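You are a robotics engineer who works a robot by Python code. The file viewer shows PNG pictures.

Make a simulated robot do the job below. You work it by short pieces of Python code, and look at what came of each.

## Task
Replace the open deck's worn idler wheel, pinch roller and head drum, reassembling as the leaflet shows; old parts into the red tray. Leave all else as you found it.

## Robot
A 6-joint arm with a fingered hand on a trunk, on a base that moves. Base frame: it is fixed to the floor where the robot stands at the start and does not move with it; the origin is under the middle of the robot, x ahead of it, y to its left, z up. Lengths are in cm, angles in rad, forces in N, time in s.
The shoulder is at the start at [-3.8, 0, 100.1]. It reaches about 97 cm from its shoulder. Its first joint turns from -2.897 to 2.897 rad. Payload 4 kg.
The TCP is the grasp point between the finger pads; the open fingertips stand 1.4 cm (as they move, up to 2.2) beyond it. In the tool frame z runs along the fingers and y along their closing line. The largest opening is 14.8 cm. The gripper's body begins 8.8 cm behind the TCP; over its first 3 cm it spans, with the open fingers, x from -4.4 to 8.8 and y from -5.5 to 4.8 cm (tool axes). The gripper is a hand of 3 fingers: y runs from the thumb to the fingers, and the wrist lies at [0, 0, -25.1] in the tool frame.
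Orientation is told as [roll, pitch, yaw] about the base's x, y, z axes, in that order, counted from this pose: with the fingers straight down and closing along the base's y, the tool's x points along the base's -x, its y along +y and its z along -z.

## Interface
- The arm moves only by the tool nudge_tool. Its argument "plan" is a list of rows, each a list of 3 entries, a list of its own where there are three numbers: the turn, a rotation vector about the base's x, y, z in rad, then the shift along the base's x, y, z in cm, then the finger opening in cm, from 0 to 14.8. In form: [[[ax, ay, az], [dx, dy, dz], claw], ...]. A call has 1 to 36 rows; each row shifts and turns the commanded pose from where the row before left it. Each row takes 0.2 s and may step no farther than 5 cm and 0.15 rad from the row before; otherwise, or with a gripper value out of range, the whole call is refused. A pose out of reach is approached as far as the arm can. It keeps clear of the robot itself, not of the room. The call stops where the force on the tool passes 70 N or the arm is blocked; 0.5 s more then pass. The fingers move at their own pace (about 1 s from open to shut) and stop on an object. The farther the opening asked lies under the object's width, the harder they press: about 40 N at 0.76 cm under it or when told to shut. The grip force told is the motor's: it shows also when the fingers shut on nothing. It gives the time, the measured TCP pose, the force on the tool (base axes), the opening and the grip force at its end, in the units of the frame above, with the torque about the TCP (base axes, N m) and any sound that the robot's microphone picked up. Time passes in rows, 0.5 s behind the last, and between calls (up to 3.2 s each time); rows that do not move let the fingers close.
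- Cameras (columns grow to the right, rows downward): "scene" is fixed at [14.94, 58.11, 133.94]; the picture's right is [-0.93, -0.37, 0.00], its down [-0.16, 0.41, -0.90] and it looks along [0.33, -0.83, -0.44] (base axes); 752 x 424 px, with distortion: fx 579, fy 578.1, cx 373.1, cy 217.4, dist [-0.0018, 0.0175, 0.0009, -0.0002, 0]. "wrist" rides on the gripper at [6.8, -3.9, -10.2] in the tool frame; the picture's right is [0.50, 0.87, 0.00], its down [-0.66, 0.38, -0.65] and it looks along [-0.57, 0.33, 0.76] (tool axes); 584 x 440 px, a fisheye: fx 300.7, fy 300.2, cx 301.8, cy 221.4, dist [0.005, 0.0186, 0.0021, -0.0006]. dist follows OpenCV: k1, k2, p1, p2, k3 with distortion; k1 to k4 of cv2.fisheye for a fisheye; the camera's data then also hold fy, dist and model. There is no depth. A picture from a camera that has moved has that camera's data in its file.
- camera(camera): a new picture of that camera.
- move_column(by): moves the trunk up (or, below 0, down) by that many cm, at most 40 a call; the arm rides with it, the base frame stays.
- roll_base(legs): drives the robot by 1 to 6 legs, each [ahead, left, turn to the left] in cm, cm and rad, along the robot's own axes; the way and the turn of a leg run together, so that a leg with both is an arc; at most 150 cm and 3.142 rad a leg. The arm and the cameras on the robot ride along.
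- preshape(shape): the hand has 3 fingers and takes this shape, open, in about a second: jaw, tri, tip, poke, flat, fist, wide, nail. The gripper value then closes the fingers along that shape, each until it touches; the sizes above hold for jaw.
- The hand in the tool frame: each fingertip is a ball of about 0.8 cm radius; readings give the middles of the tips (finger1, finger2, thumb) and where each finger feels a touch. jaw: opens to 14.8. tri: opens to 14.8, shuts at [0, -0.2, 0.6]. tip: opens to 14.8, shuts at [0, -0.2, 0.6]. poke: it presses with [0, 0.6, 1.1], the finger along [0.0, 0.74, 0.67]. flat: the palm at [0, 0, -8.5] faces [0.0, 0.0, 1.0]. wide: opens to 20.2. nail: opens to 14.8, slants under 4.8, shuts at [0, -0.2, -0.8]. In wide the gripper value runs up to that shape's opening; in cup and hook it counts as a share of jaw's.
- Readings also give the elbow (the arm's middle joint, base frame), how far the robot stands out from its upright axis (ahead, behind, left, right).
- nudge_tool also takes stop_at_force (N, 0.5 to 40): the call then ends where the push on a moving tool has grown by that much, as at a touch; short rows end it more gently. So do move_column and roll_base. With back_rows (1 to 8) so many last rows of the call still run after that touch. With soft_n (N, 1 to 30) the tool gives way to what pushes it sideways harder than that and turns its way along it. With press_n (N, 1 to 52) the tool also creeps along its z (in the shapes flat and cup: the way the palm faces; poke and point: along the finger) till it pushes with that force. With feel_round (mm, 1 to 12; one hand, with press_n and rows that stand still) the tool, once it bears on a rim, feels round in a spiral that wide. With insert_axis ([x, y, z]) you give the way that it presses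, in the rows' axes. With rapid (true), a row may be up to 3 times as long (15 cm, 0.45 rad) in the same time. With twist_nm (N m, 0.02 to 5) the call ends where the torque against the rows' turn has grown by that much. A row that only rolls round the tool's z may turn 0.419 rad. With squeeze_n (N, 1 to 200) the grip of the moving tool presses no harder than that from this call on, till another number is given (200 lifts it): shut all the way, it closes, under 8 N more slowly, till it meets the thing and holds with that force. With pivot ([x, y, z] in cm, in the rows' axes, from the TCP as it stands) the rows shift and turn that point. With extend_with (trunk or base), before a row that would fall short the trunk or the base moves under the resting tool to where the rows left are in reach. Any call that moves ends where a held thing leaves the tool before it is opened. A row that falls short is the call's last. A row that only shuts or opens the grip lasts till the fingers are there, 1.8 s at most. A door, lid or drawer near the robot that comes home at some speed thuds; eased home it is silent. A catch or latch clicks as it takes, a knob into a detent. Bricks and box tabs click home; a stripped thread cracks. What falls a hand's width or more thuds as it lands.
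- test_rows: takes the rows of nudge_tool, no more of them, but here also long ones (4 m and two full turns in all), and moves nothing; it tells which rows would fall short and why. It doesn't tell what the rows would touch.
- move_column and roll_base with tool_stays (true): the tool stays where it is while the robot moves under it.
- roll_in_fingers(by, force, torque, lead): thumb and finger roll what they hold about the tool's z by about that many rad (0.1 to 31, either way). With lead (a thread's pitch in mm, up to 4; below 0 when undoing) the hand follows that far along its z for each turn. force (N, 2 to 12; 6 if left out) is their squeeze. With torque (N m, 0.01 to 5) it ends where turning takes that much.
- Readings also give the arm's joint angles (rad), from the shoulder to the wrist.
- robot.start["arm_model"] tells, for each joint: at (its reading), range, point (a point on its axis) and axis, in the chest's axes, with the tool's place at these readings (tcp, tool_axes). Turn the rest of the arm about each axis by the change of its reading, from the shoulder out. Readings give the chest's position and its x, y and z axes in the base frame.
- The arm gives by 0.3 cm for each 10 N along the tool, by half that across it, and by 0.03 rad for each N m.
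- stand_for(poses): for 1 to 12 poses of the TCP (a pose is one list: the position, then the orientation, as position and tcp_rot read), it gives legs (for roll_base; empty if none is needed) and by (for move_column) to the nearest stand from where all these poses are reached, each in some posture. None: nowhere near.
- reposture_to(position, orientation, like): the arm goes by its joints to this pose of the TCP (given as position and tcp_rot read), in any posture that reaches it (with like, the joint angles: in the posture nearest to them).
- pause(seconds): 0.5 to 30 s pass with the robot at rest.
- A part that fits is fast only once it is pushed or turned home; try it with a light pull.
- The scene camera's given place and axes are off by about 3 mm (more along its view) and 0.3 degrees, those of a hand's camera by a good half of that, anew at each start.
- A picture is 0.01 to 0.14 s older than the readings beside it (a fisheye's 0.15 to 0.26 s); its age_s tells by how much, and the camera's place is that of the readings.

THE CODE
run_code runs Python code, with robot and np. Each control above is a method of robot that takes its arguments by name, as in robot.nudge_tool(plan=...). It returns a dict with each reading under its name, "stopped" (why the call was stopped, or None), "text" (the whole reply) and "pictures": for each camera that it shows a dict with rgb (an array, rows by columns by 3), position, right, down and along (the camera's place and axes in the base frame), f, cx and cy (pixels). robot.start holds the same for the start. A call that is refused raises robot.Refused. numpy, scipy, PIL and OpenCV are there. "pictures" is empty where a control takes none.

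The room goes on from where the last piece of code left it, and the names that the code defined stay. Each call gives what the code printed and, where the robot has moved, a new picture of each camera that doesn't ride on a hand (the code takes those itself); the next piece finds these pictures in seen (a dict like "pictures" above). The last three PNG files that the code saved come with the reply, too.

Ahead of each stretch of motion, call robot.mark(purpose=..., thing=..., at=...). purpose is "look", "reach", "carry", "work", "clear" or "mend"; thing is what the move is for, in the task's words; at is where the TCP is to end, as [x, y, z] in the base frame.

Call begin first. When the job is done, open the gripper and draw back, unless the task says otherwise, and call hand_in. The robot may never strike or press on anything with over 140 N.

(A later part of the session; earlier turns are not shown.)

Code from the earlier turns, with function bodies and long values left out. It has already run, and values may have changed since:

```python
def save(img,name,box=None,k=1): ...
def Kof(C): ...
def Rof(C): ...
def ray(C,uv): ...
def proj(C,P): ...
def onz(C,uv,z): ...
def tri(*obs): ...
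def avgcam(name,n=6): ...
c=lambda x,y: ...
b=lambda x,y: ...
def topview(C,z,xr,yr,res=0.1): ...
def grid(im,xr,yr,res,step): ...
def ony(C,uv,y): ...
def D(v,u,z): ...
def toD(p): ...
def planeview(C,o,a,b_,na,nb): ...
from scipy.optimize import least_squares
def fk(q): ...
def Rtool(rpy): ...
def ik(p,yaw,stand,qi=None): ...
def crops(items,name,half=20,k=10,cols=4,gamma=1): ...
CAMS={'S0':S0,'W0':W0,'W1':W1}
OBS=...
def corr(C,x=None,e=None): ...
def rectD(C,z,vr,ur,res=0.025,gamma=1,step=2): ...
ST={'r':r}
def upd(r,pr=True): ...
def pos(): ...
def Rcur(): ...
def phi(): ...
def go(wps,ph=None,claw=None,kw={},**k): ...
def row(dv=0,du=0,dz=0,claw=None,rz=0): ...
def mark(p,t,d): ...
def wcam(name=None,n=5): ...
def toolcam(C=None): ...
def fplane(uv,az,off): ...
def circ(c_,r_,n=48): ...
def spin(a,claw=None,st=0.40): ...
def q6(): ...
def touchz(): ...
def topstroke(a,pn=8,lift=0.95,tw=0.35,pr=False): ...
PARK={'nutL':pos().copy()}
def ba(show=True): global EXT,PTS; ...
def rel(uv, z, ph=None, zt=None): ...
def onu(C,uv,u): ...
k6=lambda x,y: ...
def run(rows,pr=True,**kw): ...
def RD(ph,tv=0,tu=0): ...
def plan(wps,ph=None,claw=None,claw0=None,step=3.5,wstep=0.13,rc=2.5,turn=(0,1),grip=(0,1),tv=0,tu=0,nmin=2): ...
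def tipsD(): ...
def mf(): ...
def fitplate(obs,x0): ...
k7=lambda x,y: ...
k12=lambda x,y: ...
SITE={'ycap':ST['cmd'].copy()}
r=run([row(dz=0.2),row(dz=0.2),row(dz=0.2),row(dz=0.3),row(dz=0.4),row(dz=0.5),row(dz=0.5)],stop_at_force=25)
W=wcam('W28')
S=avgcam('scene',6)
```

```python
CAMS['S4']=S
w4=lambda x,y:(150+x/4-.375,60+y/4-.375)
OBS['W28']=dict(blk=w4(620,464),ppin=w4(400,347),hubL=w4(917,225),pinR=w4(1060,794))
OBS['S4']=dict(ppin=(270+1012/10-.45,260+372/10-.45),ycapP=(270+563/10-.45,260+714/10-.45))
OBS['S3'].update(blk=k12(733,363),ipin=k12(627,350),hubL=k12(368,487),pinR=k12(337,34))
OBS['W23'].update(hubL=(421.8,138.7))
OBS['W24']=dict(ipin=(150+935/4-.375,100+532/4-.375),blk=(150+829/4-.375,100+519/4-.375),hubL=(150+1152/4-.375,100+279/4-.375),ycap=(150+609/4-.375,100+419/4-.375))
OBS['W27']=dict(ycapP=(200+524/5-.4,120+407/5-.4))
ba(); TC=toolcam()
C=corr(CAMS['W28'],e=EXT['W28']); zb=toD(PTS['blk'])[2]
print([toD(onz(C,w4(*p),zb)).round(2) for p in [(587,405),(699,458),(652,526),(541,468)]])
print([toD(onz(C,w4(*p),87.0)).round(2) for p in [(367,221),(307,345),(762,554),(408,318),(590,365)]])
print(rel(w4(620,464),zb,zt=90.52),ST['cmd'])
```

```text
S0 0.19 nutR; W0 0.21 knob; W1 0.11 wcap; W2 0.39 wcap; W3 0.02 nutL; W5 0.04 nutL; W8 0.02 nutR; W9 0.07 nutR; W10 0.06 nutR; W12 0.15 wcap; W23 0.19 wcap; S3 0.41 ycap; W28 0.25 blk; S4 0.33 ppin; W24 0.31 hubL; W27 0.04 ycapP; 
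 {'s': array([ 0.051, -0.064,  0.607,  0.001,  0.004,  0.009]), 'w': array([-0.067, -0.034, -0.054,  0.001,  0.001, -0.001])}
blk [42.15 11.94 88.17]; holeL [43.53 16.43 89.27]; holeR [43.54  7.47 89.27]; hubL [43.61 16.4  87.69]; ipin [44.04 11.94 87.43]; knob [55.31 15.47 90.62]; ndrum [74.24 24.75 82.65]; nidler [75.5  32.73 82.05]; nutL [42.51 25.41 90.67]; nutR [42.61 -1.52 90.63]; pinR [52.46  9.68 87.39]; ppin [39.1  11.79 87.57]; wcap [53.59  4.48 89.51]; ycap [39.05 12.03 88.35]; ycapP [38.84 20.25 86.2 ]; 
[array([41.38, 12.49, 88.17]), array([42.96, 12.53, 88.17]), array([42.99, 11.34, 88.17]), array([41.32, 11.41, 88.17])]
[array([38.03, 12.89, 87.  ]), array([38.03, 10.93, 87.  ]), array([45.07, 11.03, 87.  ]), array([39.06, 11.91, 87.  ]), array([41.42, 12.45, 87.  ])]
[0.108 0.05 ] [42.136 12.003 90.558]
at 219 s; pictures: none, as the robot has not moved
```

```python
o=rel(w4(620,464),zb,zt=90.52)+np.array([-0.1,0])
dz=88.42-ST['cmd'][2]
run([row(o[0],o[1],dz*.35,claw=2.15),row(0,0,dz*.3,claw=2.15),row(0,0,dz*.23,claw=2.15),row(0,0,dz*.12,claw=2.15)],stop_at_force=3)
print(tipsD())
run([row(claw=0),row(claw=0)],squeeze_n=10); run([row(),row()])
print(mf(),tipsD(),touchz())
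W=wcam('W29'); save(W['rgb'],'a.png',(150,100,450,340),4)
```

```text
t 220.1 D [42.22 12.09 89.26] rot [-0.003 -0.002 -1.57 ] F [ 0.1  0.7 -0.1] T [-0.02  0.    0.02] w 2.14 g 0.1 tips [[1.63, 0.9, 0.6], [-1.88, 1.1, 0.74], [0.01, -1.91, 0.61]] stop stopped in row 4: the force on the tool changed by as much as was asked; the commanded pose now lies on the row's line, as far along as the tool got ["joints allow a turn about the tool's z of: [2.793, -2.967]", "stopped in row 4: the force on the tool changed by as much as was asked; the commanded pose now lies on the row's line, as far along as the tool got"]
[[43.12 13.72 88.65]
 [43.32 10.21 88.52]
 [40.31 12.1  88.66]]
t 221.4 D [42.2  12.   89.35] rot [-0.001 -0.002 -1.57 ] F [ 0.8 -1.8  1.6] T [-0.03 -0.05  0.02] w 0.75 g 7.9 tips [[0.98, 0.37, 0.49], [-1.15, 0.55, 0.58], [0.01, -0.78, 0.43]] stop None ['mean force: [-0.31, -0.85, 1.47]', 'touch: [[0.52, 0.66, 1.42], [-0.84, 0.83, 1.41], [-0.02, -0.98, 1.28]]', "joints allow a turn about the tool's z of: [2.793, -2.967]"]
t 221.9 D [42.19 11.99 89.34] rot [-0.001 -0.002 -1.57 ] F [ 1.5 -3.   1.5] T [-0.04 -0.08 -0.02] w 0.81 g 10.0 tips [[0.98, 0.37, 0.49], [-1.15, 0.55, 0.58], [0.0, -0.81, 0.41]] stop None ['mean force: [0.27, -3.11, 2.07]', 'touch: [[0.63, 0.65, 1.4], [-0.79, 0.71, 1.4], [0.07, -0.93, 1.32]]', "joints allow a turn about the tool's z of: [2.793, -2.967]"]
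[ 1.528 -2.722  2.07 ] [[42.56 12.97 88.85]
 [42.74 10.84 88.76]
 [41.38 11.99 88.93]] [87.94 87.94 88.02]
at 222 s; pictures: scene, a.png
```

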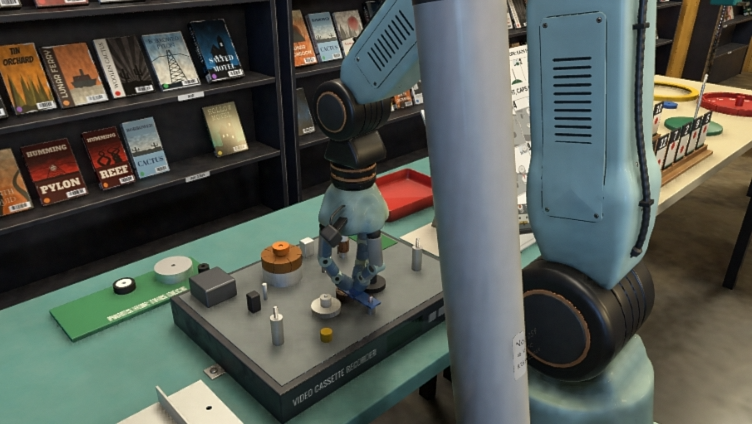

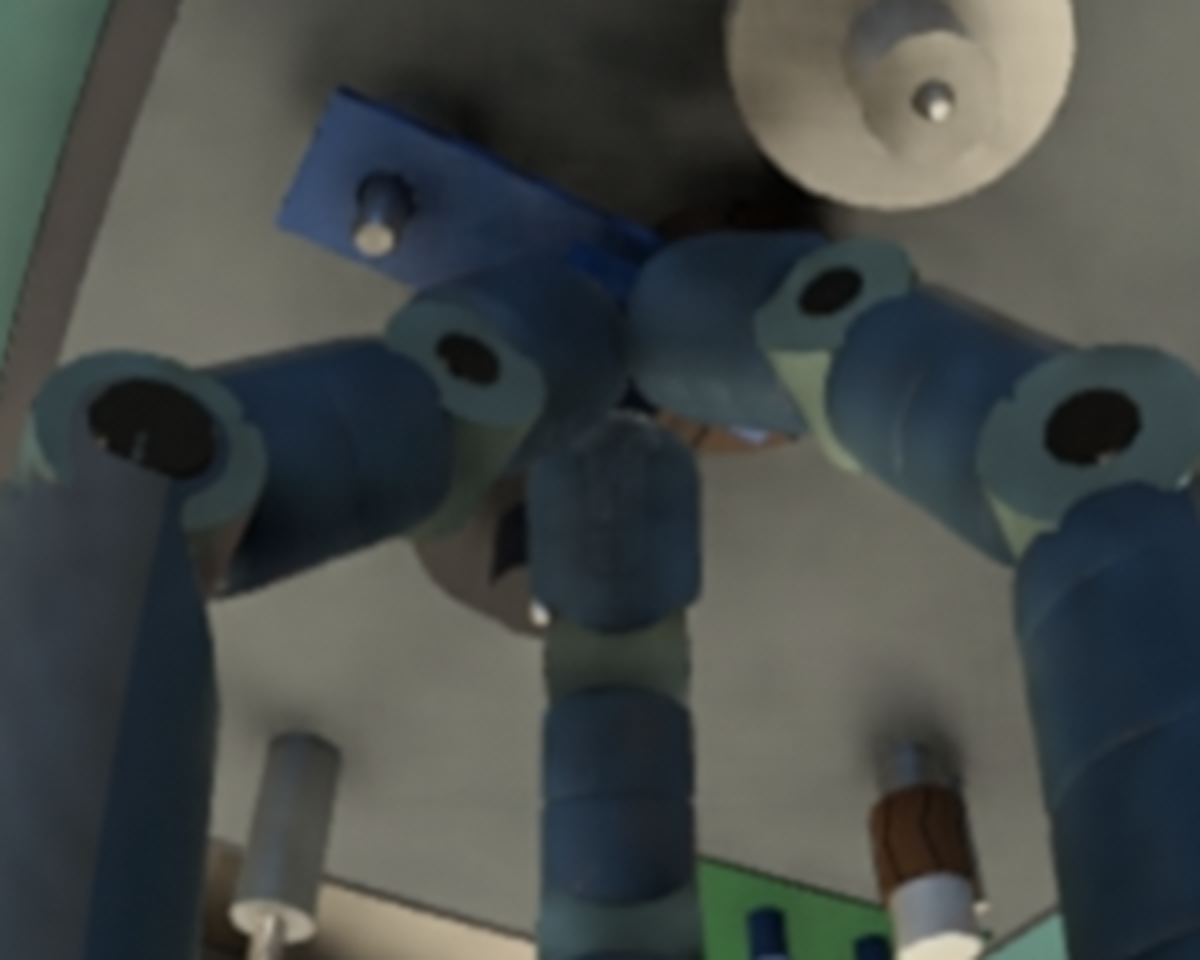

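```python
mark('mend',"blue idler link",(42.1,11.97,88.45))
run([row(claw=2.2,dz=0.1),row(claw=2.2),row(claw=2.2)])
W=wcam('W30'); save(W['rgb'],'a.png',(150,100,450,340),4); print(ST['cmd'],tipsD())
```

```text
t 222.9 D [42.13 12.12 89.29] rot [-0.003  0.    -1.57 ] F [0.5 0.  0.2] T [-0.03  0.03  0.  ] w 2.38 g 0.1 tips [[1.67, 0.95, 0.61], [-1.75, 1.07, 0.63], [-0.03, -1.93, 0.57]] stop None ['mean force: [-0.24, -0.62, -0.06]', "joints allow a turn about the tool's z of: [2.793, -2.967]"]
[42.141 12.069 89.343] [[43.08 13.79 88.68]
 [43.2  10.37 88.66]
 [40.2  12.09 88.73]]
at 223 s; pictures: scene, a.png
```

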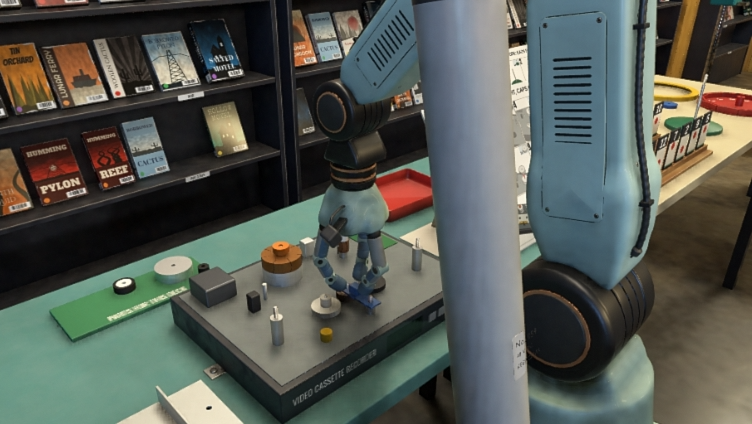

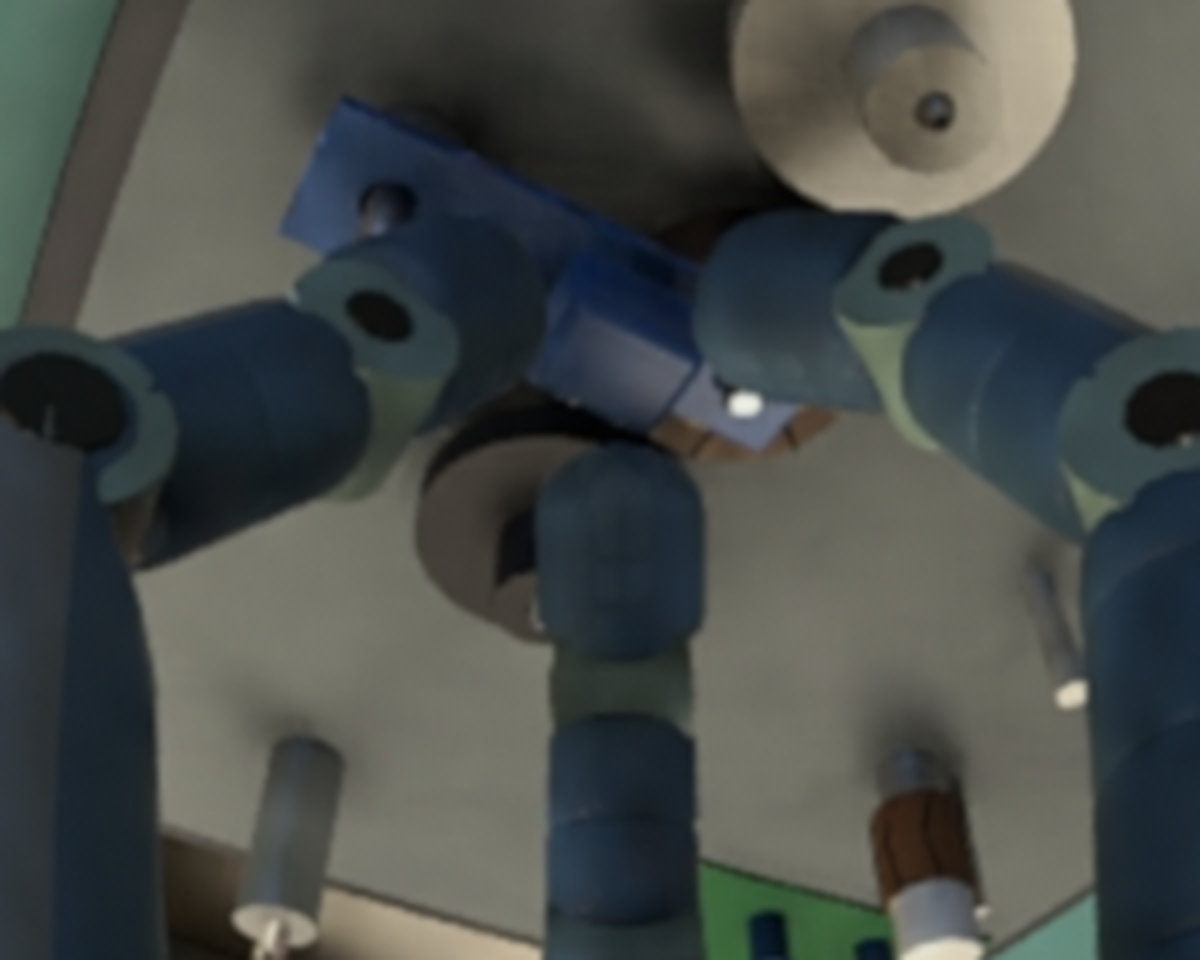

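```python
w4b=lambda x,y:(150+x/4-.375,100+y/4-.375)
o=rel(w4b(616,369),88.15,zt=89.32); print(o); o=o+np.array([-0.08,0])
r=run([row(o[0],o[1],-0.3),row(0,0,-0.25),row(0,0,-0.2),row(0,0,-0.15)],stop_at_force=4)
print(tipsD())
if pos()[2]<88.62:
    run([row(claw=0),row(claw=0)],squeeze_n=10); run([row(),row()])
print(mf(),tipsD(),touchz())
W=wcam('W31'); save(W['rgb'],'a.png',(150,100,450,340),4)
```

```text
[ 0.13 -0.1 ]
t 224.1 D [42.1  11.99 88.42] rot [-0.003  0.    -1.57 ] F [ 0.3  0.3 -0.3] T [ 0.02 -0.    0.03] w 2.38 g 0.1 tips [[1.67, 0.95, 0.61], [-1.75, 1.07, 0.63], [-0.03, -1.93, 0.57]] stop None ["joints allow a turn about the tool's z of: [2.793, -2.967]"]
[[43.05 13.66 87.81]
 [43.17 10.24 87.79]
 [40.17 11.95 87.86]]
t 225.2 D [42.1  11.97 88.43] rot [-0.003  0.    -1.57 ] F [-0.7 -0.8 -0.2] T [ 0.02 -0.   -0.01] w 1.49 g 7.2 tips [[1.21, 0.49, 0.48], [-1.43, 0.87, 0.54], [-0.01, -1.46, 0.63]] stop None ['mean force: [-0.17, -0.11, 0.25]', 'touch: [[0.61, 0.62, 0.54], [-0.84, 0.78, 0.68], [0.0, -0.91, 0.64]]', "joints allow a turn about the tool's z of: [2.793, -2.967]"]
t 225.8 D [42.1  11.97 88.43] rot [-0.003  0.    -1.57 ] F [-0.6  0.6 -0.2] T [-0.03  0.02  0.01] w 1.57 g 7.0 tips [[1.12, 0.62, 0.49], [-1.43, 0.87, 0.54], [-0.04, -1.54, 0.51]] stop None ['mean force: [-0.74, -0.51, 0.13]', 'touch: [[0.5, 0.56, 0.47], [-0.86, 0.77, 0.56], [0.01, -0.93, 0.51]]', "joints allow a turn about the tool's z of: [2.793, -2.967]"]
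[-0.464 -0.77   0.13 ] [[42.72 13.09 87.94]
 [42.97 10.54 87.89]
 [40.56 11.93 87.92]] [87.96 87.87 87.92]
at 226 s; pictures: scene, a.png
```

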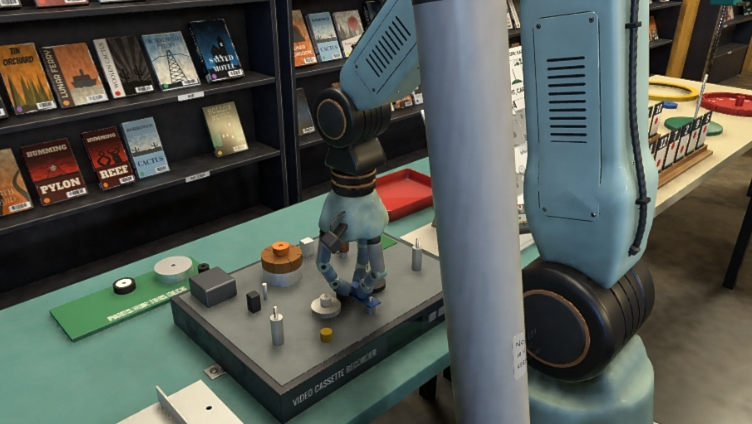

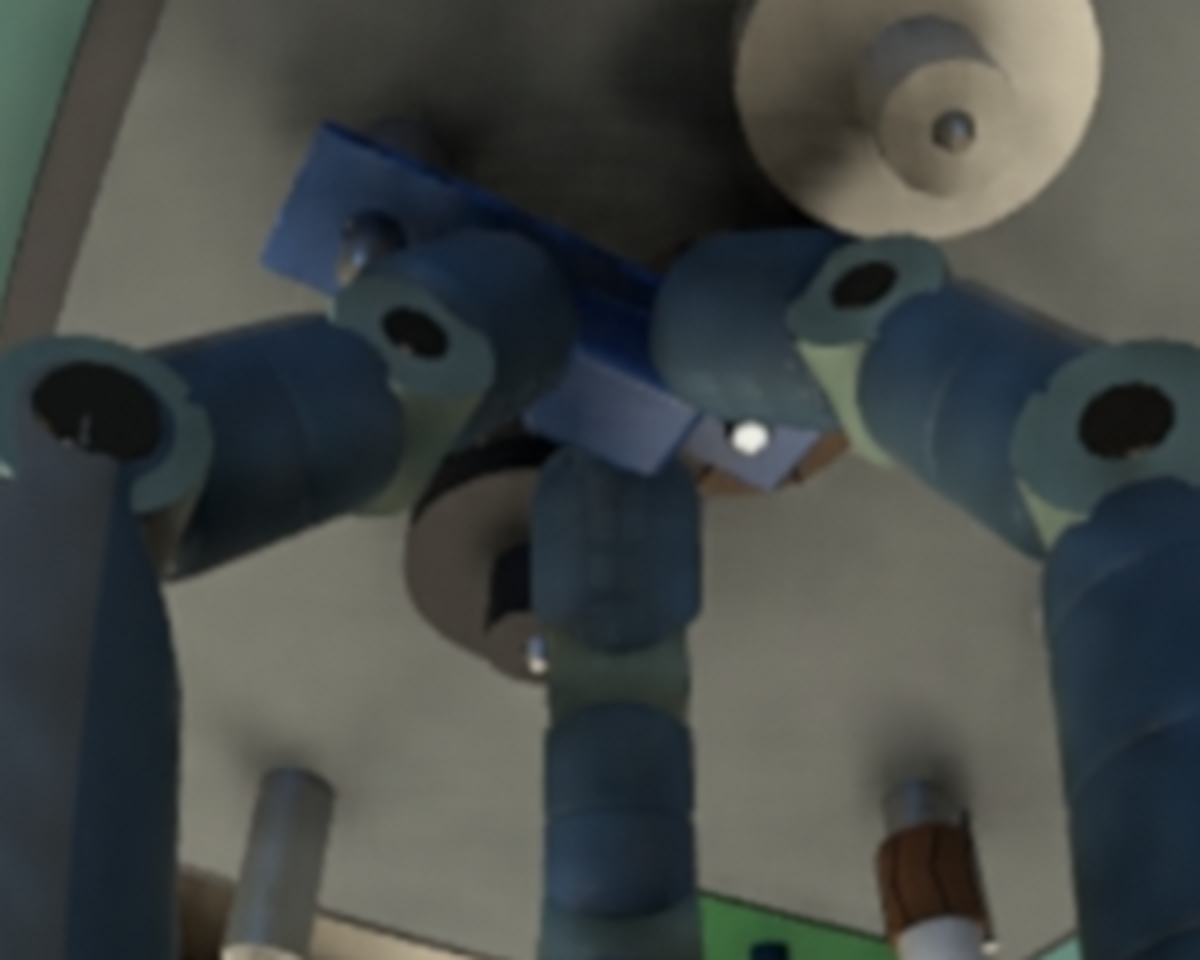

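```python
SITE['link']=ST['cmd'].copy()
mark('carry',"blue idler link",(56,39,81.7))
r=run([row(dz=0.2),row(dz=0.25),row(dz=0.3),row(dz=0.4),row(dz=0.5),row(dz=0.5)],stop_at_force=7)
print(mf(),tipsD(),touchz())
W=wcam('W32'); save(W['rgb'],'a.png',(150,100,450,340),4)
S=avgcam('scene',6); CAMS['S5']=S; save(S['rgb'],'c.png',(290,245,410,335),10)
```

```text
t 227.5 D [42.18 12.01 90.6 ] rot [-0.003  0.    -1.57 ] F [-0.6 -0.5 -0.3] T [0.   0.04 0.03] w 1.5 g 8.7 tips [[1.22, 0.6, 0.46], [-1.39, 0.74, 0.56], [-0.03, -1.26, 0.43]] stop None ['touch: [[0.61, 0.6, 0.43], [-0.81, 0.72, 0.52], [0.08, -0.7, 0.52]]', "joints allow a turn about the tool's z of: [2.793, -2.967]"]
[-0.646 -0.512 -0.3  ] [[42.78 13.23 90.14]
 [42.92 10.62 90.04]
 [40.92 11.98 90.17]] [90.17 90.08 90.08]
at 228 s; pictures: scene, a.png, c.png
```

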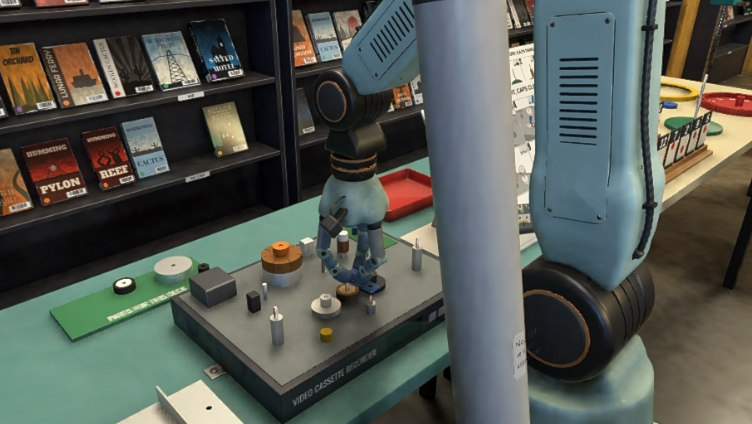

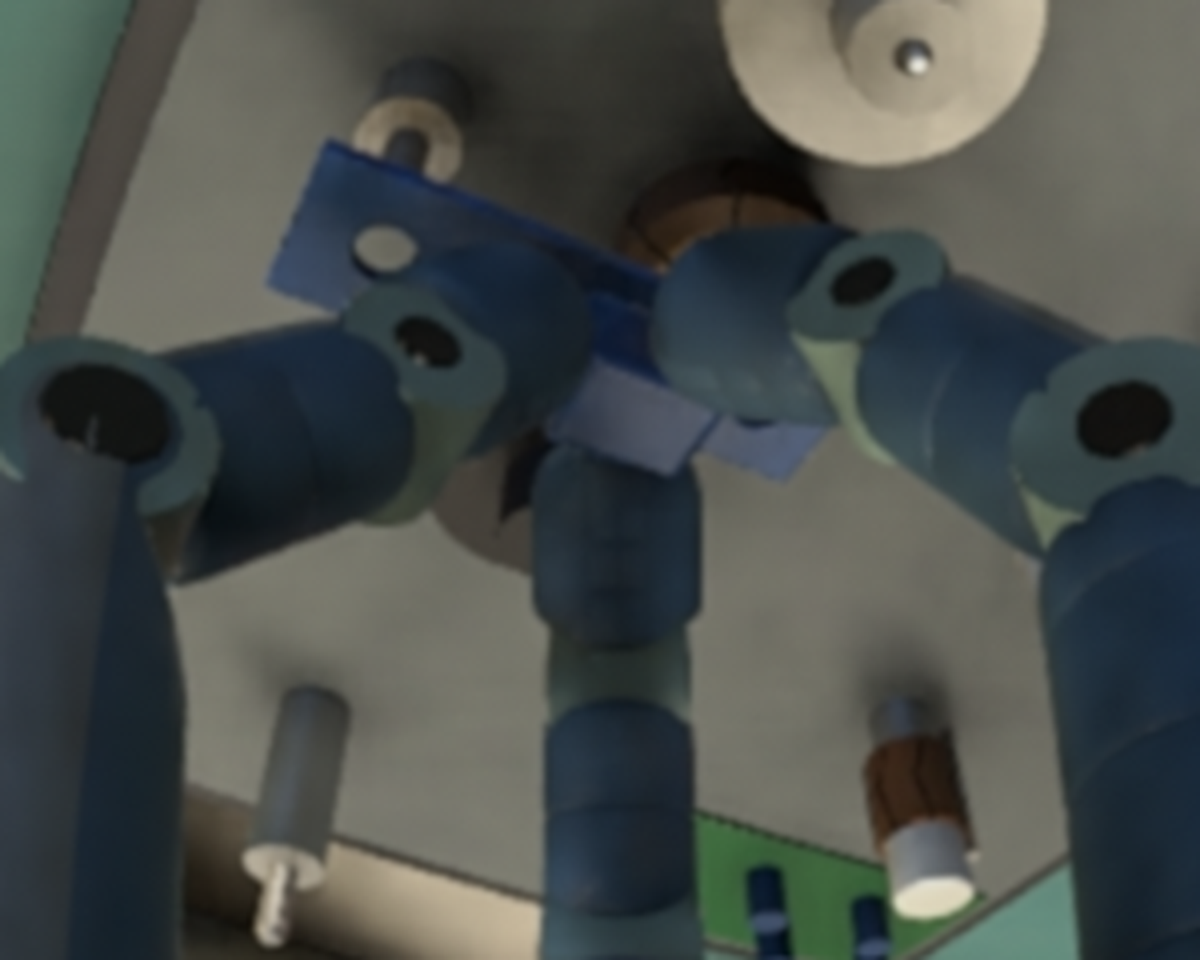

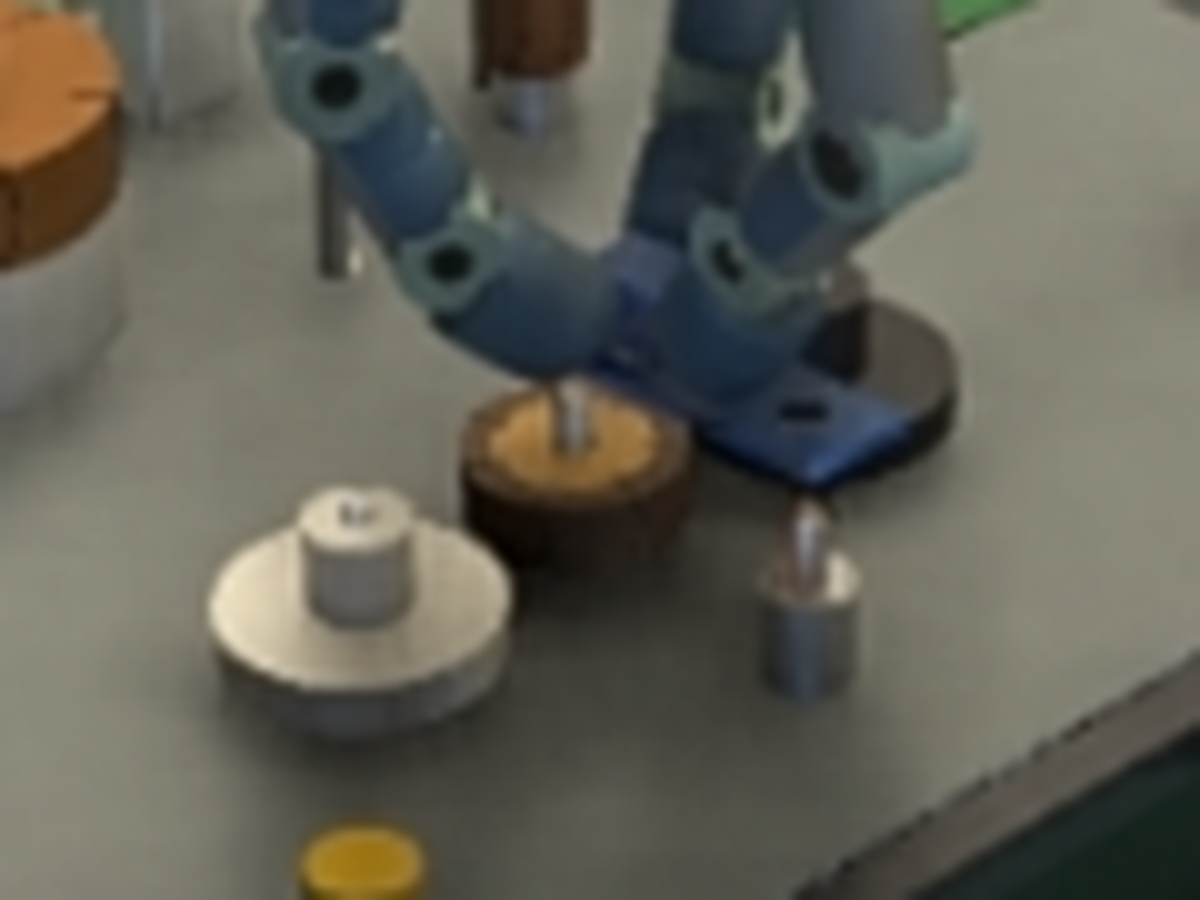

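```python
go([(43,13.5,94),(53,33,93.5),(56,39,88),(56,39,82.7)],-1.571,0,step=4)
run([row(dz=-0.3) for _ in range(5)],stop_at_force=2.5)
PARK['link']=ST['cmd'].copy(); print(tipsD())
W=wcam('W33'); save(W['rgb'],'a.png',(150,100,450,340),4)
S=avgcam('scene',6); CAMS['S6']=S; save(S['rgb'],'c.png',(90,290,250,410),8)
```

```text
t 230.4 D [56.17 38.95 82.74] rot [-0.005 -0.002 -1.57 ] F [0.5 0.3 0.1] T [ 0.01  0.02 -0.01] w 1.33 g 9.9 tips [[1.15, 0.71, 0.51], [-1.29, 0.83, 0.45], [0.05, -1.2, 0.55]] stop None ['touch: [[0.52, 0.7, 0.5], [-0.73, 0.86, 0.51], [0.09, -0.6, 0.52]]', "joints allow a turn about the tool's z of: [2.269, -3.665]"]
t 231.9 D [56.05 39.13 81.83] rot [-0.003 -0.002 -1.57 ] F [-0.7  0.2  0.8] T [0.   0.   0.03] w 1.42 g 10.6 tips [[1.15, 0.71, 0.51], [-1.29, 0.83, 0.45], [0.05, -1.2, 0.55]] stop stopped in row 5: the force on the tool changed by as much as was asked; the commanded pose now lies on the row's line, as far along as the tool got ['touch: [[0.57, 0.7, 0.48], [-0.78, 0.85, 0.59], [-0.01, -0.63, 0.48]]', "joints allow a turn about the tool's z of: [2.269, -3.665]", "stopped in row 5: the force on the tool changed by as much as was asked; the commanded pose now lies on the row's line, as far along as the tool got"]
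[[56.76 40.28 81.32]
 [56.88 37.84 81.38]
 [54.85 39.18 81.28]]
at 232 s; pictures: scene, a.png, c.png
```

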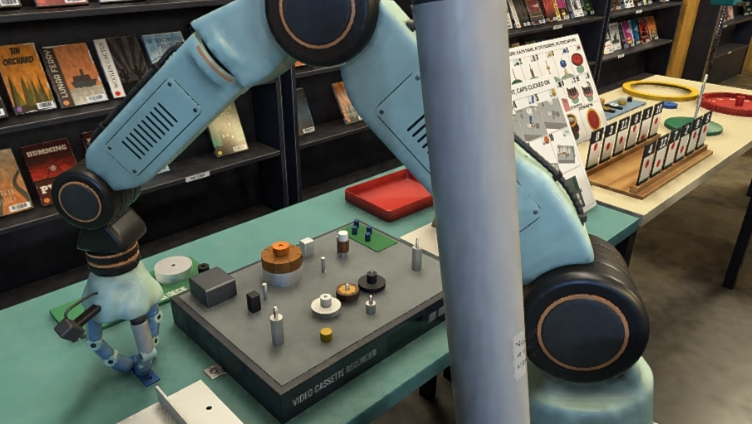

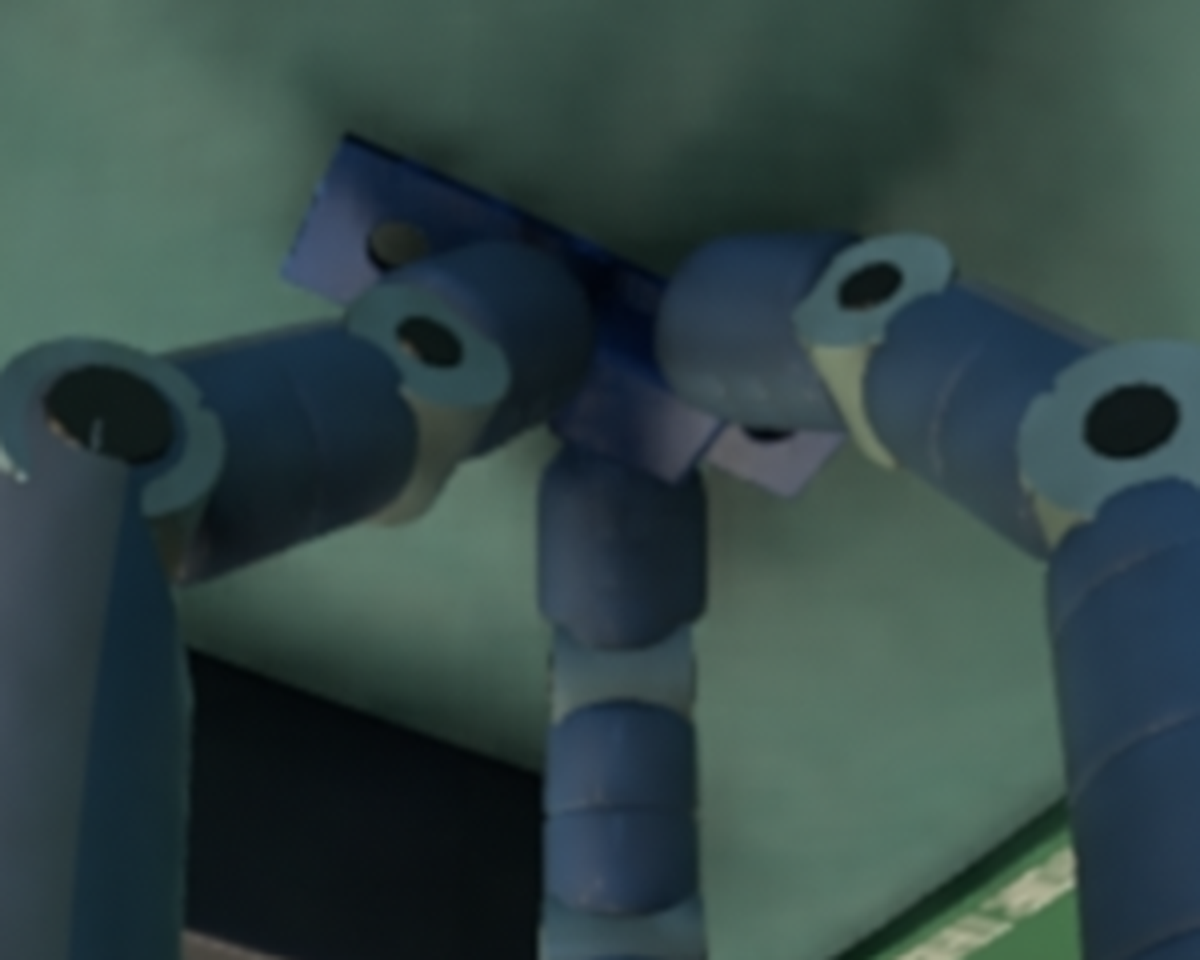

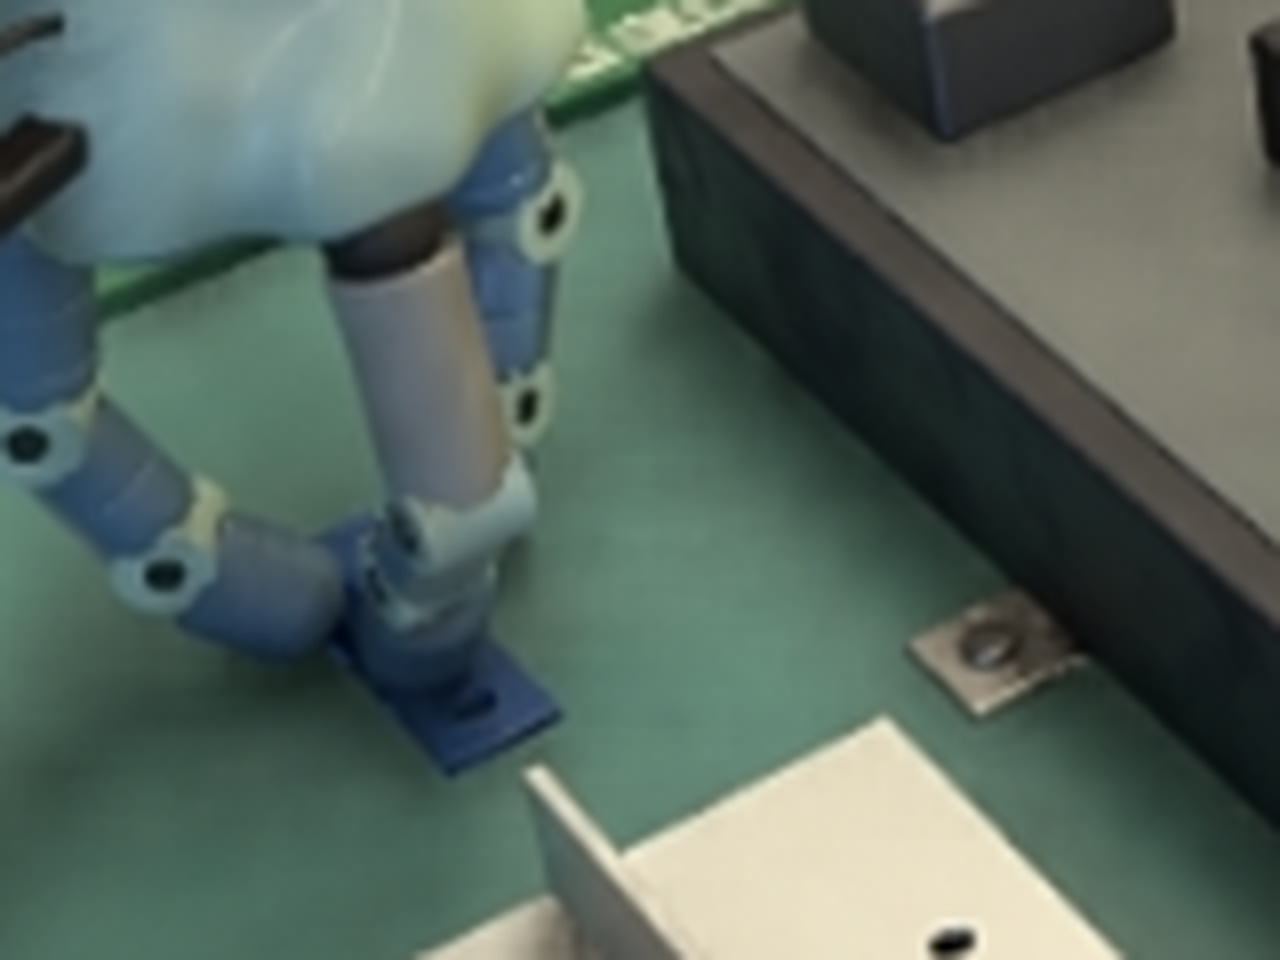

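```python
from scipy.ndimage import map_coordinates, gaussian_filter
def edgepts(C,c_,r_,angs,w=3.0):
    P=np.array([D(c_[0]+r_*np.cos(t),c_[1]+r_*np.sin(t),c_[2]) for t in angs]); P2=np.array([D(c_[0]+r_*np.cos(t+.01),c_[1]+r_*np.sin(t+.01),c_[2]) for t in angs])
    p=proj(C,P); tg=proj(C,P2)-p; tg/=np.linalg.norm(tg,axis=1)[:,None]; n=np.c_[tg[:,1],-tg[:,0]]
    s=np.arange(-w,w+.01,0.1); out=[]; g=C['rgb'].astype(float)
    for pi,ni in zip(p,n):
        q=pi+s[:,None]*ni
        v=np.stack([map_coordinates(g[...,k],[q[:,1],q[:,0]],order=1) for k in range(3)],1)
        d=np.linalg.norm(gaussian_filter(np.gradient(v,axis=0),(5,0),mode='nearest'),axis=1); i=d.argmax()
        if 2<i<len(s)-3 and d[i]>0.25: out.append(q[i])
    return np.array(out)
def fitcirc(views,x0,fix=(),w=3.0,it=3,show=None):
    x=np.array(x0,float); free=[i for i in range(4) if i not in fix]
    for k in range(it):
        E=[edgepts(C,x[:3],x[3],np.radians(np.arange(a0,a1,6)),w if k==0 else 2) for C,(a0,a1) in views]
        def f(y):
            z=x.copy(); z[free]=y; res=[]
            for (C,_),e in zip(views,E):
                if len(e)==0: continue
                p=proj(C,circ(z[:3],z[3],720)); ctr=p.mean(0)
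                dd=np.linalg.norm(e[:,None]-p[None],axis=2); j=dd.argmin(1); tg=p[(j+1)%720]-p[j-1]; tg/=np.linalg.norm(tg,axis=1)[:,None]
                res.append((e-p[j])[:,0]*tg[:,1]-(e-p[j])[:,1]*tg[:,0])
            return np.concatenate(res)
        r=least_squares(f,x[free],loss='cauchy',f_scale=0.4,diff_step=1e-5); x[free]=r.x
    print('circle',x.round(2),'med res',np.median(np.abs(r.fun)).round(2),len(r.fun)); return x
def ov(C,circs): return np.vstack([proj(C,circ(c_[:3],c_[3],36)) for c_ in circs])
C28=corr(CAMS['W28'],e=EXT['W28']); C23=corr(CAMS['W23'],e=EXT['W23']); CS=corr(CAMS['S6'])
reelL=fitcirc([(C28,(0,360)),(C23,(0,360)),(CS,(0,360))],[43.6,16.4,86.2,2.15],w=4)
idl=fitcirc([(CS,(0,360))],[44.04,11.94,86.5,1.6],fix=(0,1))
crops([(CS,(336,299),'',ov(CS,[reelL,idl,[44.04,11.94,85.3,1.6],[43.6,16.4,85.3,2.15]]))],'a.png',half=30,k=16,cols=1,gamma=0.7)
crops([(C28,(345,135),'',ov(C28,[reelL,idl]))],'b.png',half=80,k=6,cols=1,gamma=0.7)
```

```text
circle [43.59 16.4  86.13  2.12] med res 0.19 168
circle [44.04 11.94 86.56  1.19] med res 0.29 56
at 232 s; pictures: a.png, b.png
```

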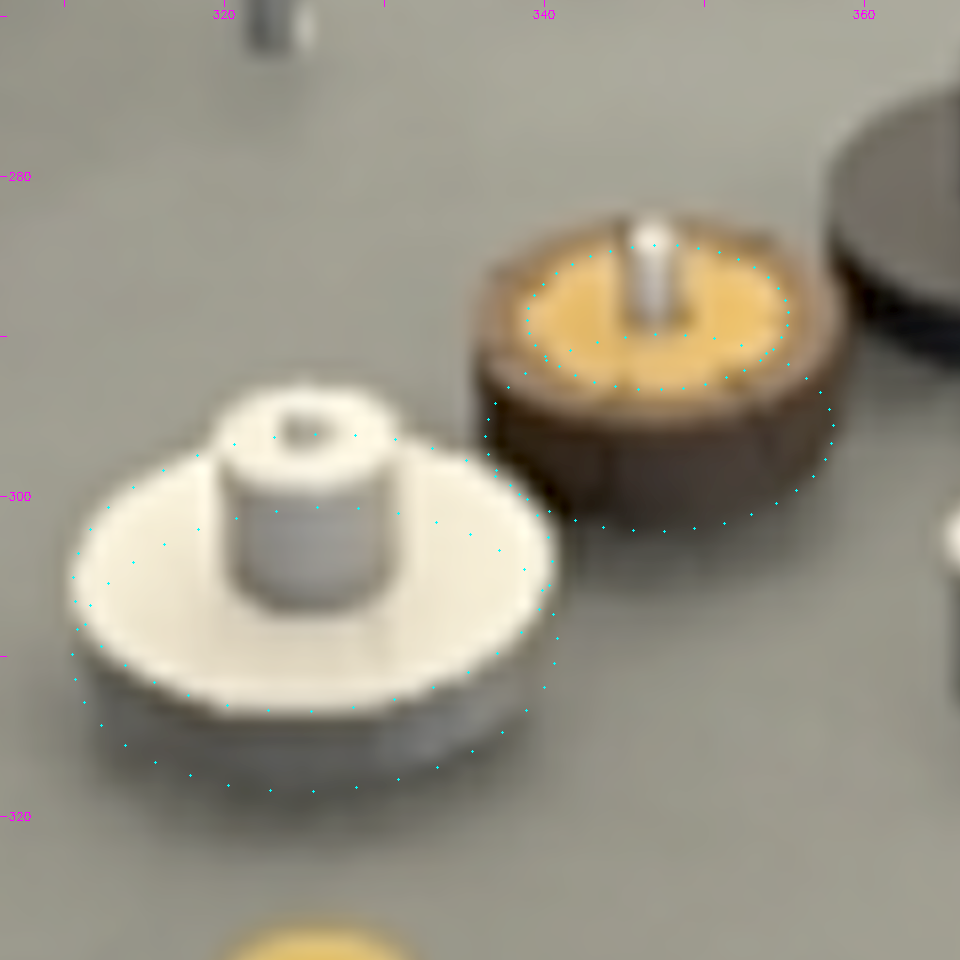

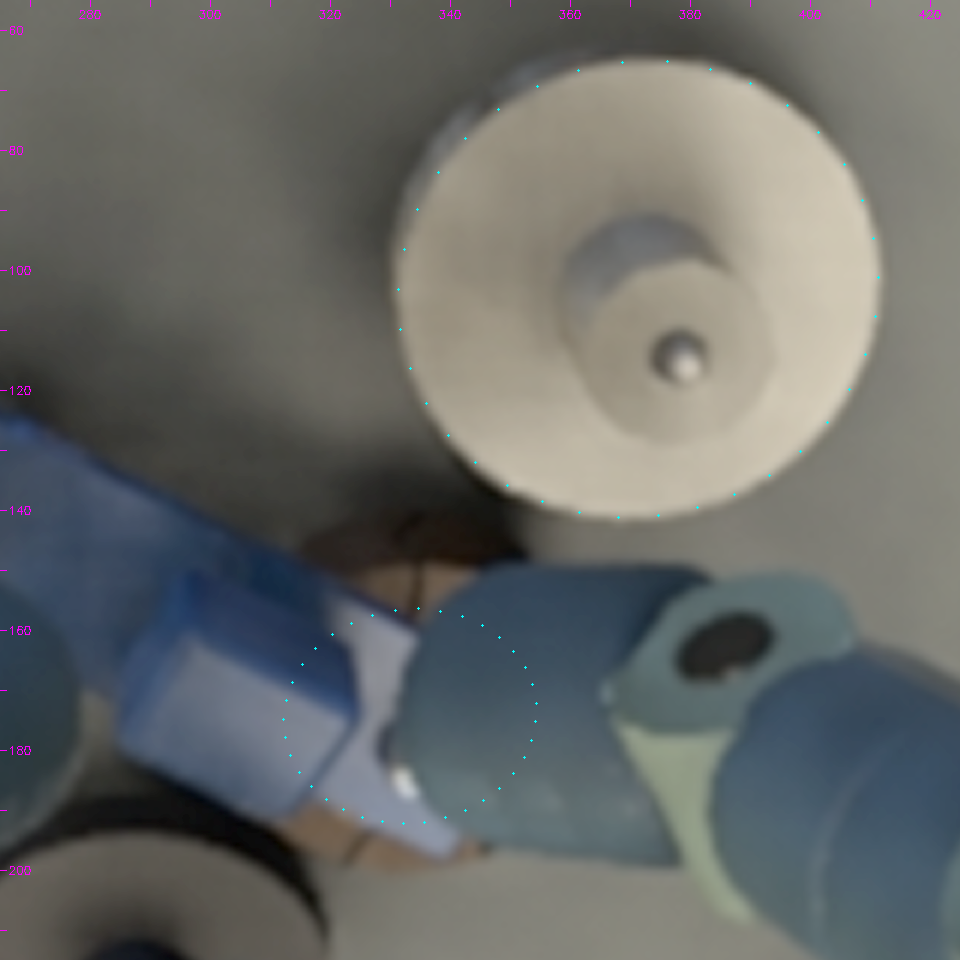

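```python
mark('clear',"blue idler link",(56,39,86))
run([row(claw=1.9,dz=0.05),row(claw=2.4,dz=0.08),row(claw=2.8,dz=0.1)],pr=False)
W=wcam('W34'); save(W['rgb'],'b.png',(150,100,450,340),4)
mark('reach',"worn idler wheel",(44.55,11.94,86.7))
go([(56,39,88),(53,33,94),(45.5,14,94),(44.55,11.94,93),(44.55,11.94,89.8)],-1.571,4.5,step=4,grip=(0.2,0.7),rc=2)
W=wcam('W35'); save(W['rgb'],'a.png',(150,60,450,300),4)
```

```text
t 236.2 D [44.62 11.98 89.78] rot [-0.003  0.    -1.57 ] F [ 0.2  0.4 -0.4] T [-0.02 -0.01 -0.02] w 4.46 g 0.0 tips [[2.63, 1.52, 0.64], [-2.65, 1.5, 0.61], [0.06, -3.09, 0.66]] stop None ["joints allow a turn about the tool's z of: [2.793, -2.967]"]
at 236 s; pictures: scene, b.png, a.png
```

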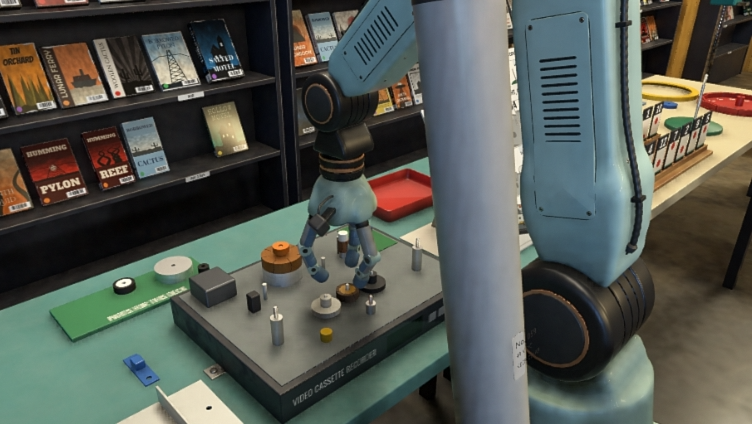

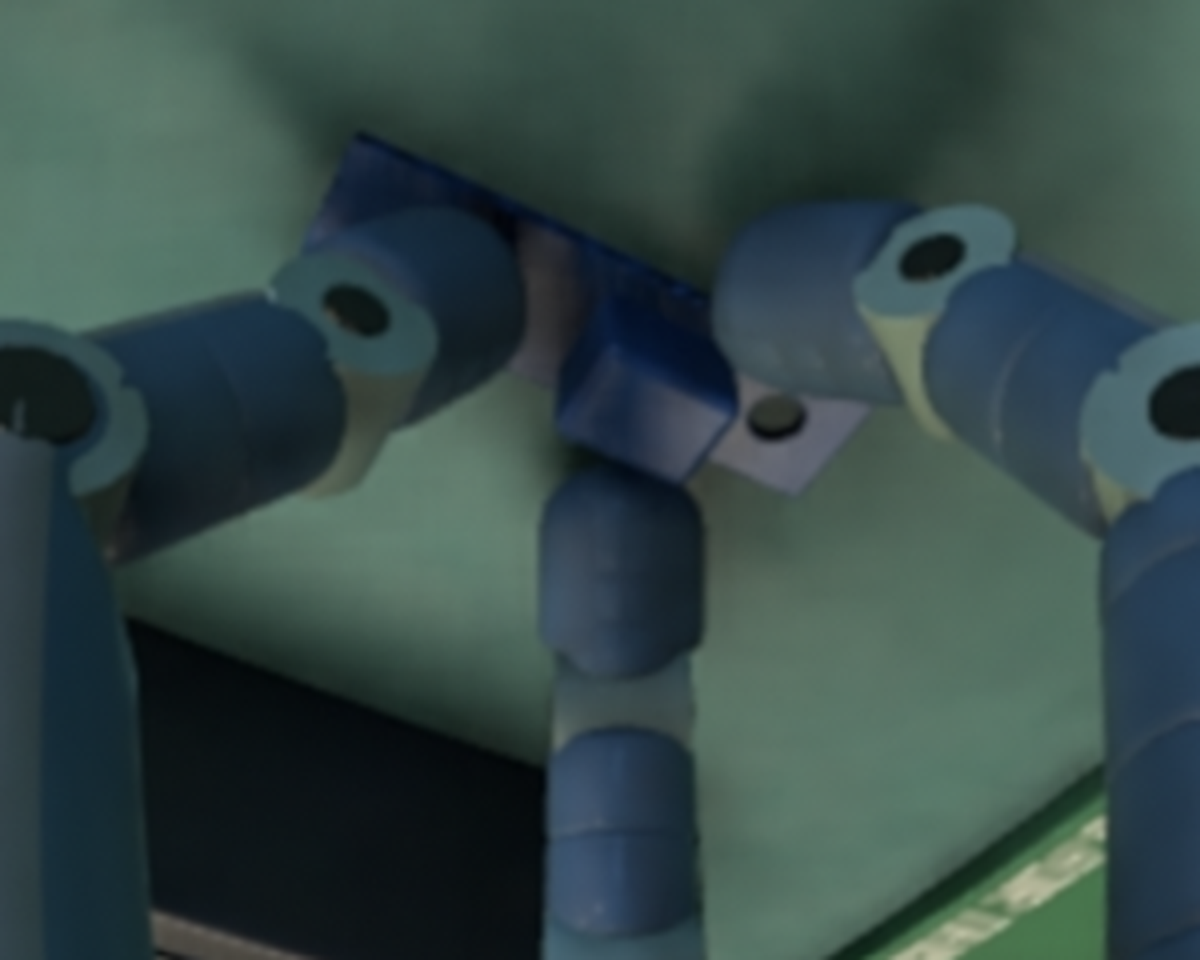

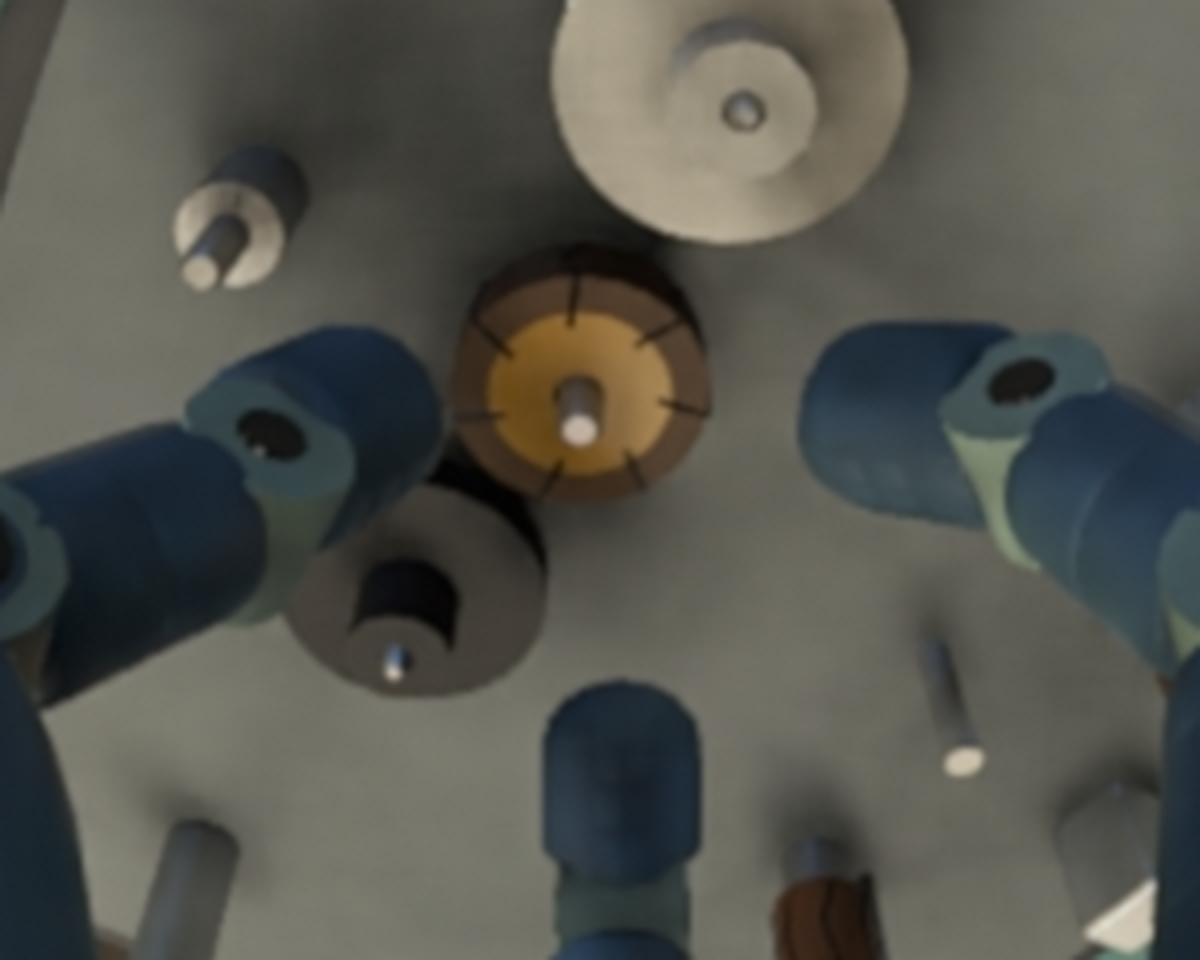

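```python
OBS['W35']=dict(ipin=w4(579,429),ppin=w4(200,272),hubL=w4(745,114),pinR=w4(964,761))
OBS['S4'].pop('ppin',None)
CS=corr(CAMS['S6']); crops([(CS,(370,300),'',proj(CS,D(39.05,11.95,87.6))),(CS,(347,286),'',proj(CS,PTS['ipin']))],'b.png',half=14,k=16,cols=2,gamma=0.8)
ba(); TC=toolcam()
o=rel(w4(579,429),87.45,zt=89.79); print(o,ST['cmd'])
o=o+np.array([0.5,0]); dz=86.72-ST['cmd'][2]
r=run([row(o[0],o[1],dz*.3),row(0,0,dz*.3),row(0,0,dz*.2),row(0,0,dz*.12),row(0,0,dz*.08)],stop_at_force=4)
print(tipsD(),touchz())
W=wcam('W36'); save(W['rgb'],'a.png',(150,100,450,340),4)
```

```text
S0 0.21 knob; W0 0.24 knob; W1 0.12 holeL; W2 0.37 wcap; W3 0.0 nutL; W5 0.04 nutL; W8 0.01 nutR; W9 0.06 nutR; W10 0.07 nutR; W12 0.14 wcap; W23 0.27 hubL; S3 0.37 ycap; W28 0.28 pinR; S4 0.11 ycapP; W24 0.33 blk; W27 0.04 ycapP; W35 0.2 pinR; 
 {'s': array([ 0.027, -0.052,  0.639,  0.001,  0.004,  0.008]), 'w': array([-0.056, -0.03 , -0.06 ,  0.001,  0.001, -0.001])}
blk [42.1  11.98 88.19]; holeL [43.51 16.45 89.25]; holeR [43.53  7.49 89.25]; hubL [43.54 16.43 87.73]; ipin [44.05 11.95 87.38]; knob [55.3 15.5 90.6]; ndrum [74.19 24.77 82.65]; nidler [75.45 32.74 82.05]; nutL [42.5  25.42 90.66]; nutR [42.61 -1.51 90.6 ]; pinR [52.05  9.96 87.66]; ppin [39.07 11.81 87.57]; wcap [53.58  4.49 89.49]; ycap [39.02 12.06 88.35]; ycapP [38.87 20.23 86.15]; 
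[-0.556  0.249] [44.567 11.951 89.795]
t 238.1 D [44.48 12.26 86.72] rot [-0.003  0.    -1.57 ] F [-0.7 -0.6 -0.2] T [-0.   -0.01  0.02] w 4.46 g 0.0 tips [[2.63, 1.52, 0.64], [-2.65, 1.5, 0.61], [0.06, -3.09, 0.66]] stop None ["joints allow a turn about the tool's z of: [2.793, -2.967]"]
[[46.   14.89 86.08]
 [45.98  9.61 86.11]
 [41.39 12.32 86.07]] None
at 238 s; pictures: scene, b.png, a.png
```

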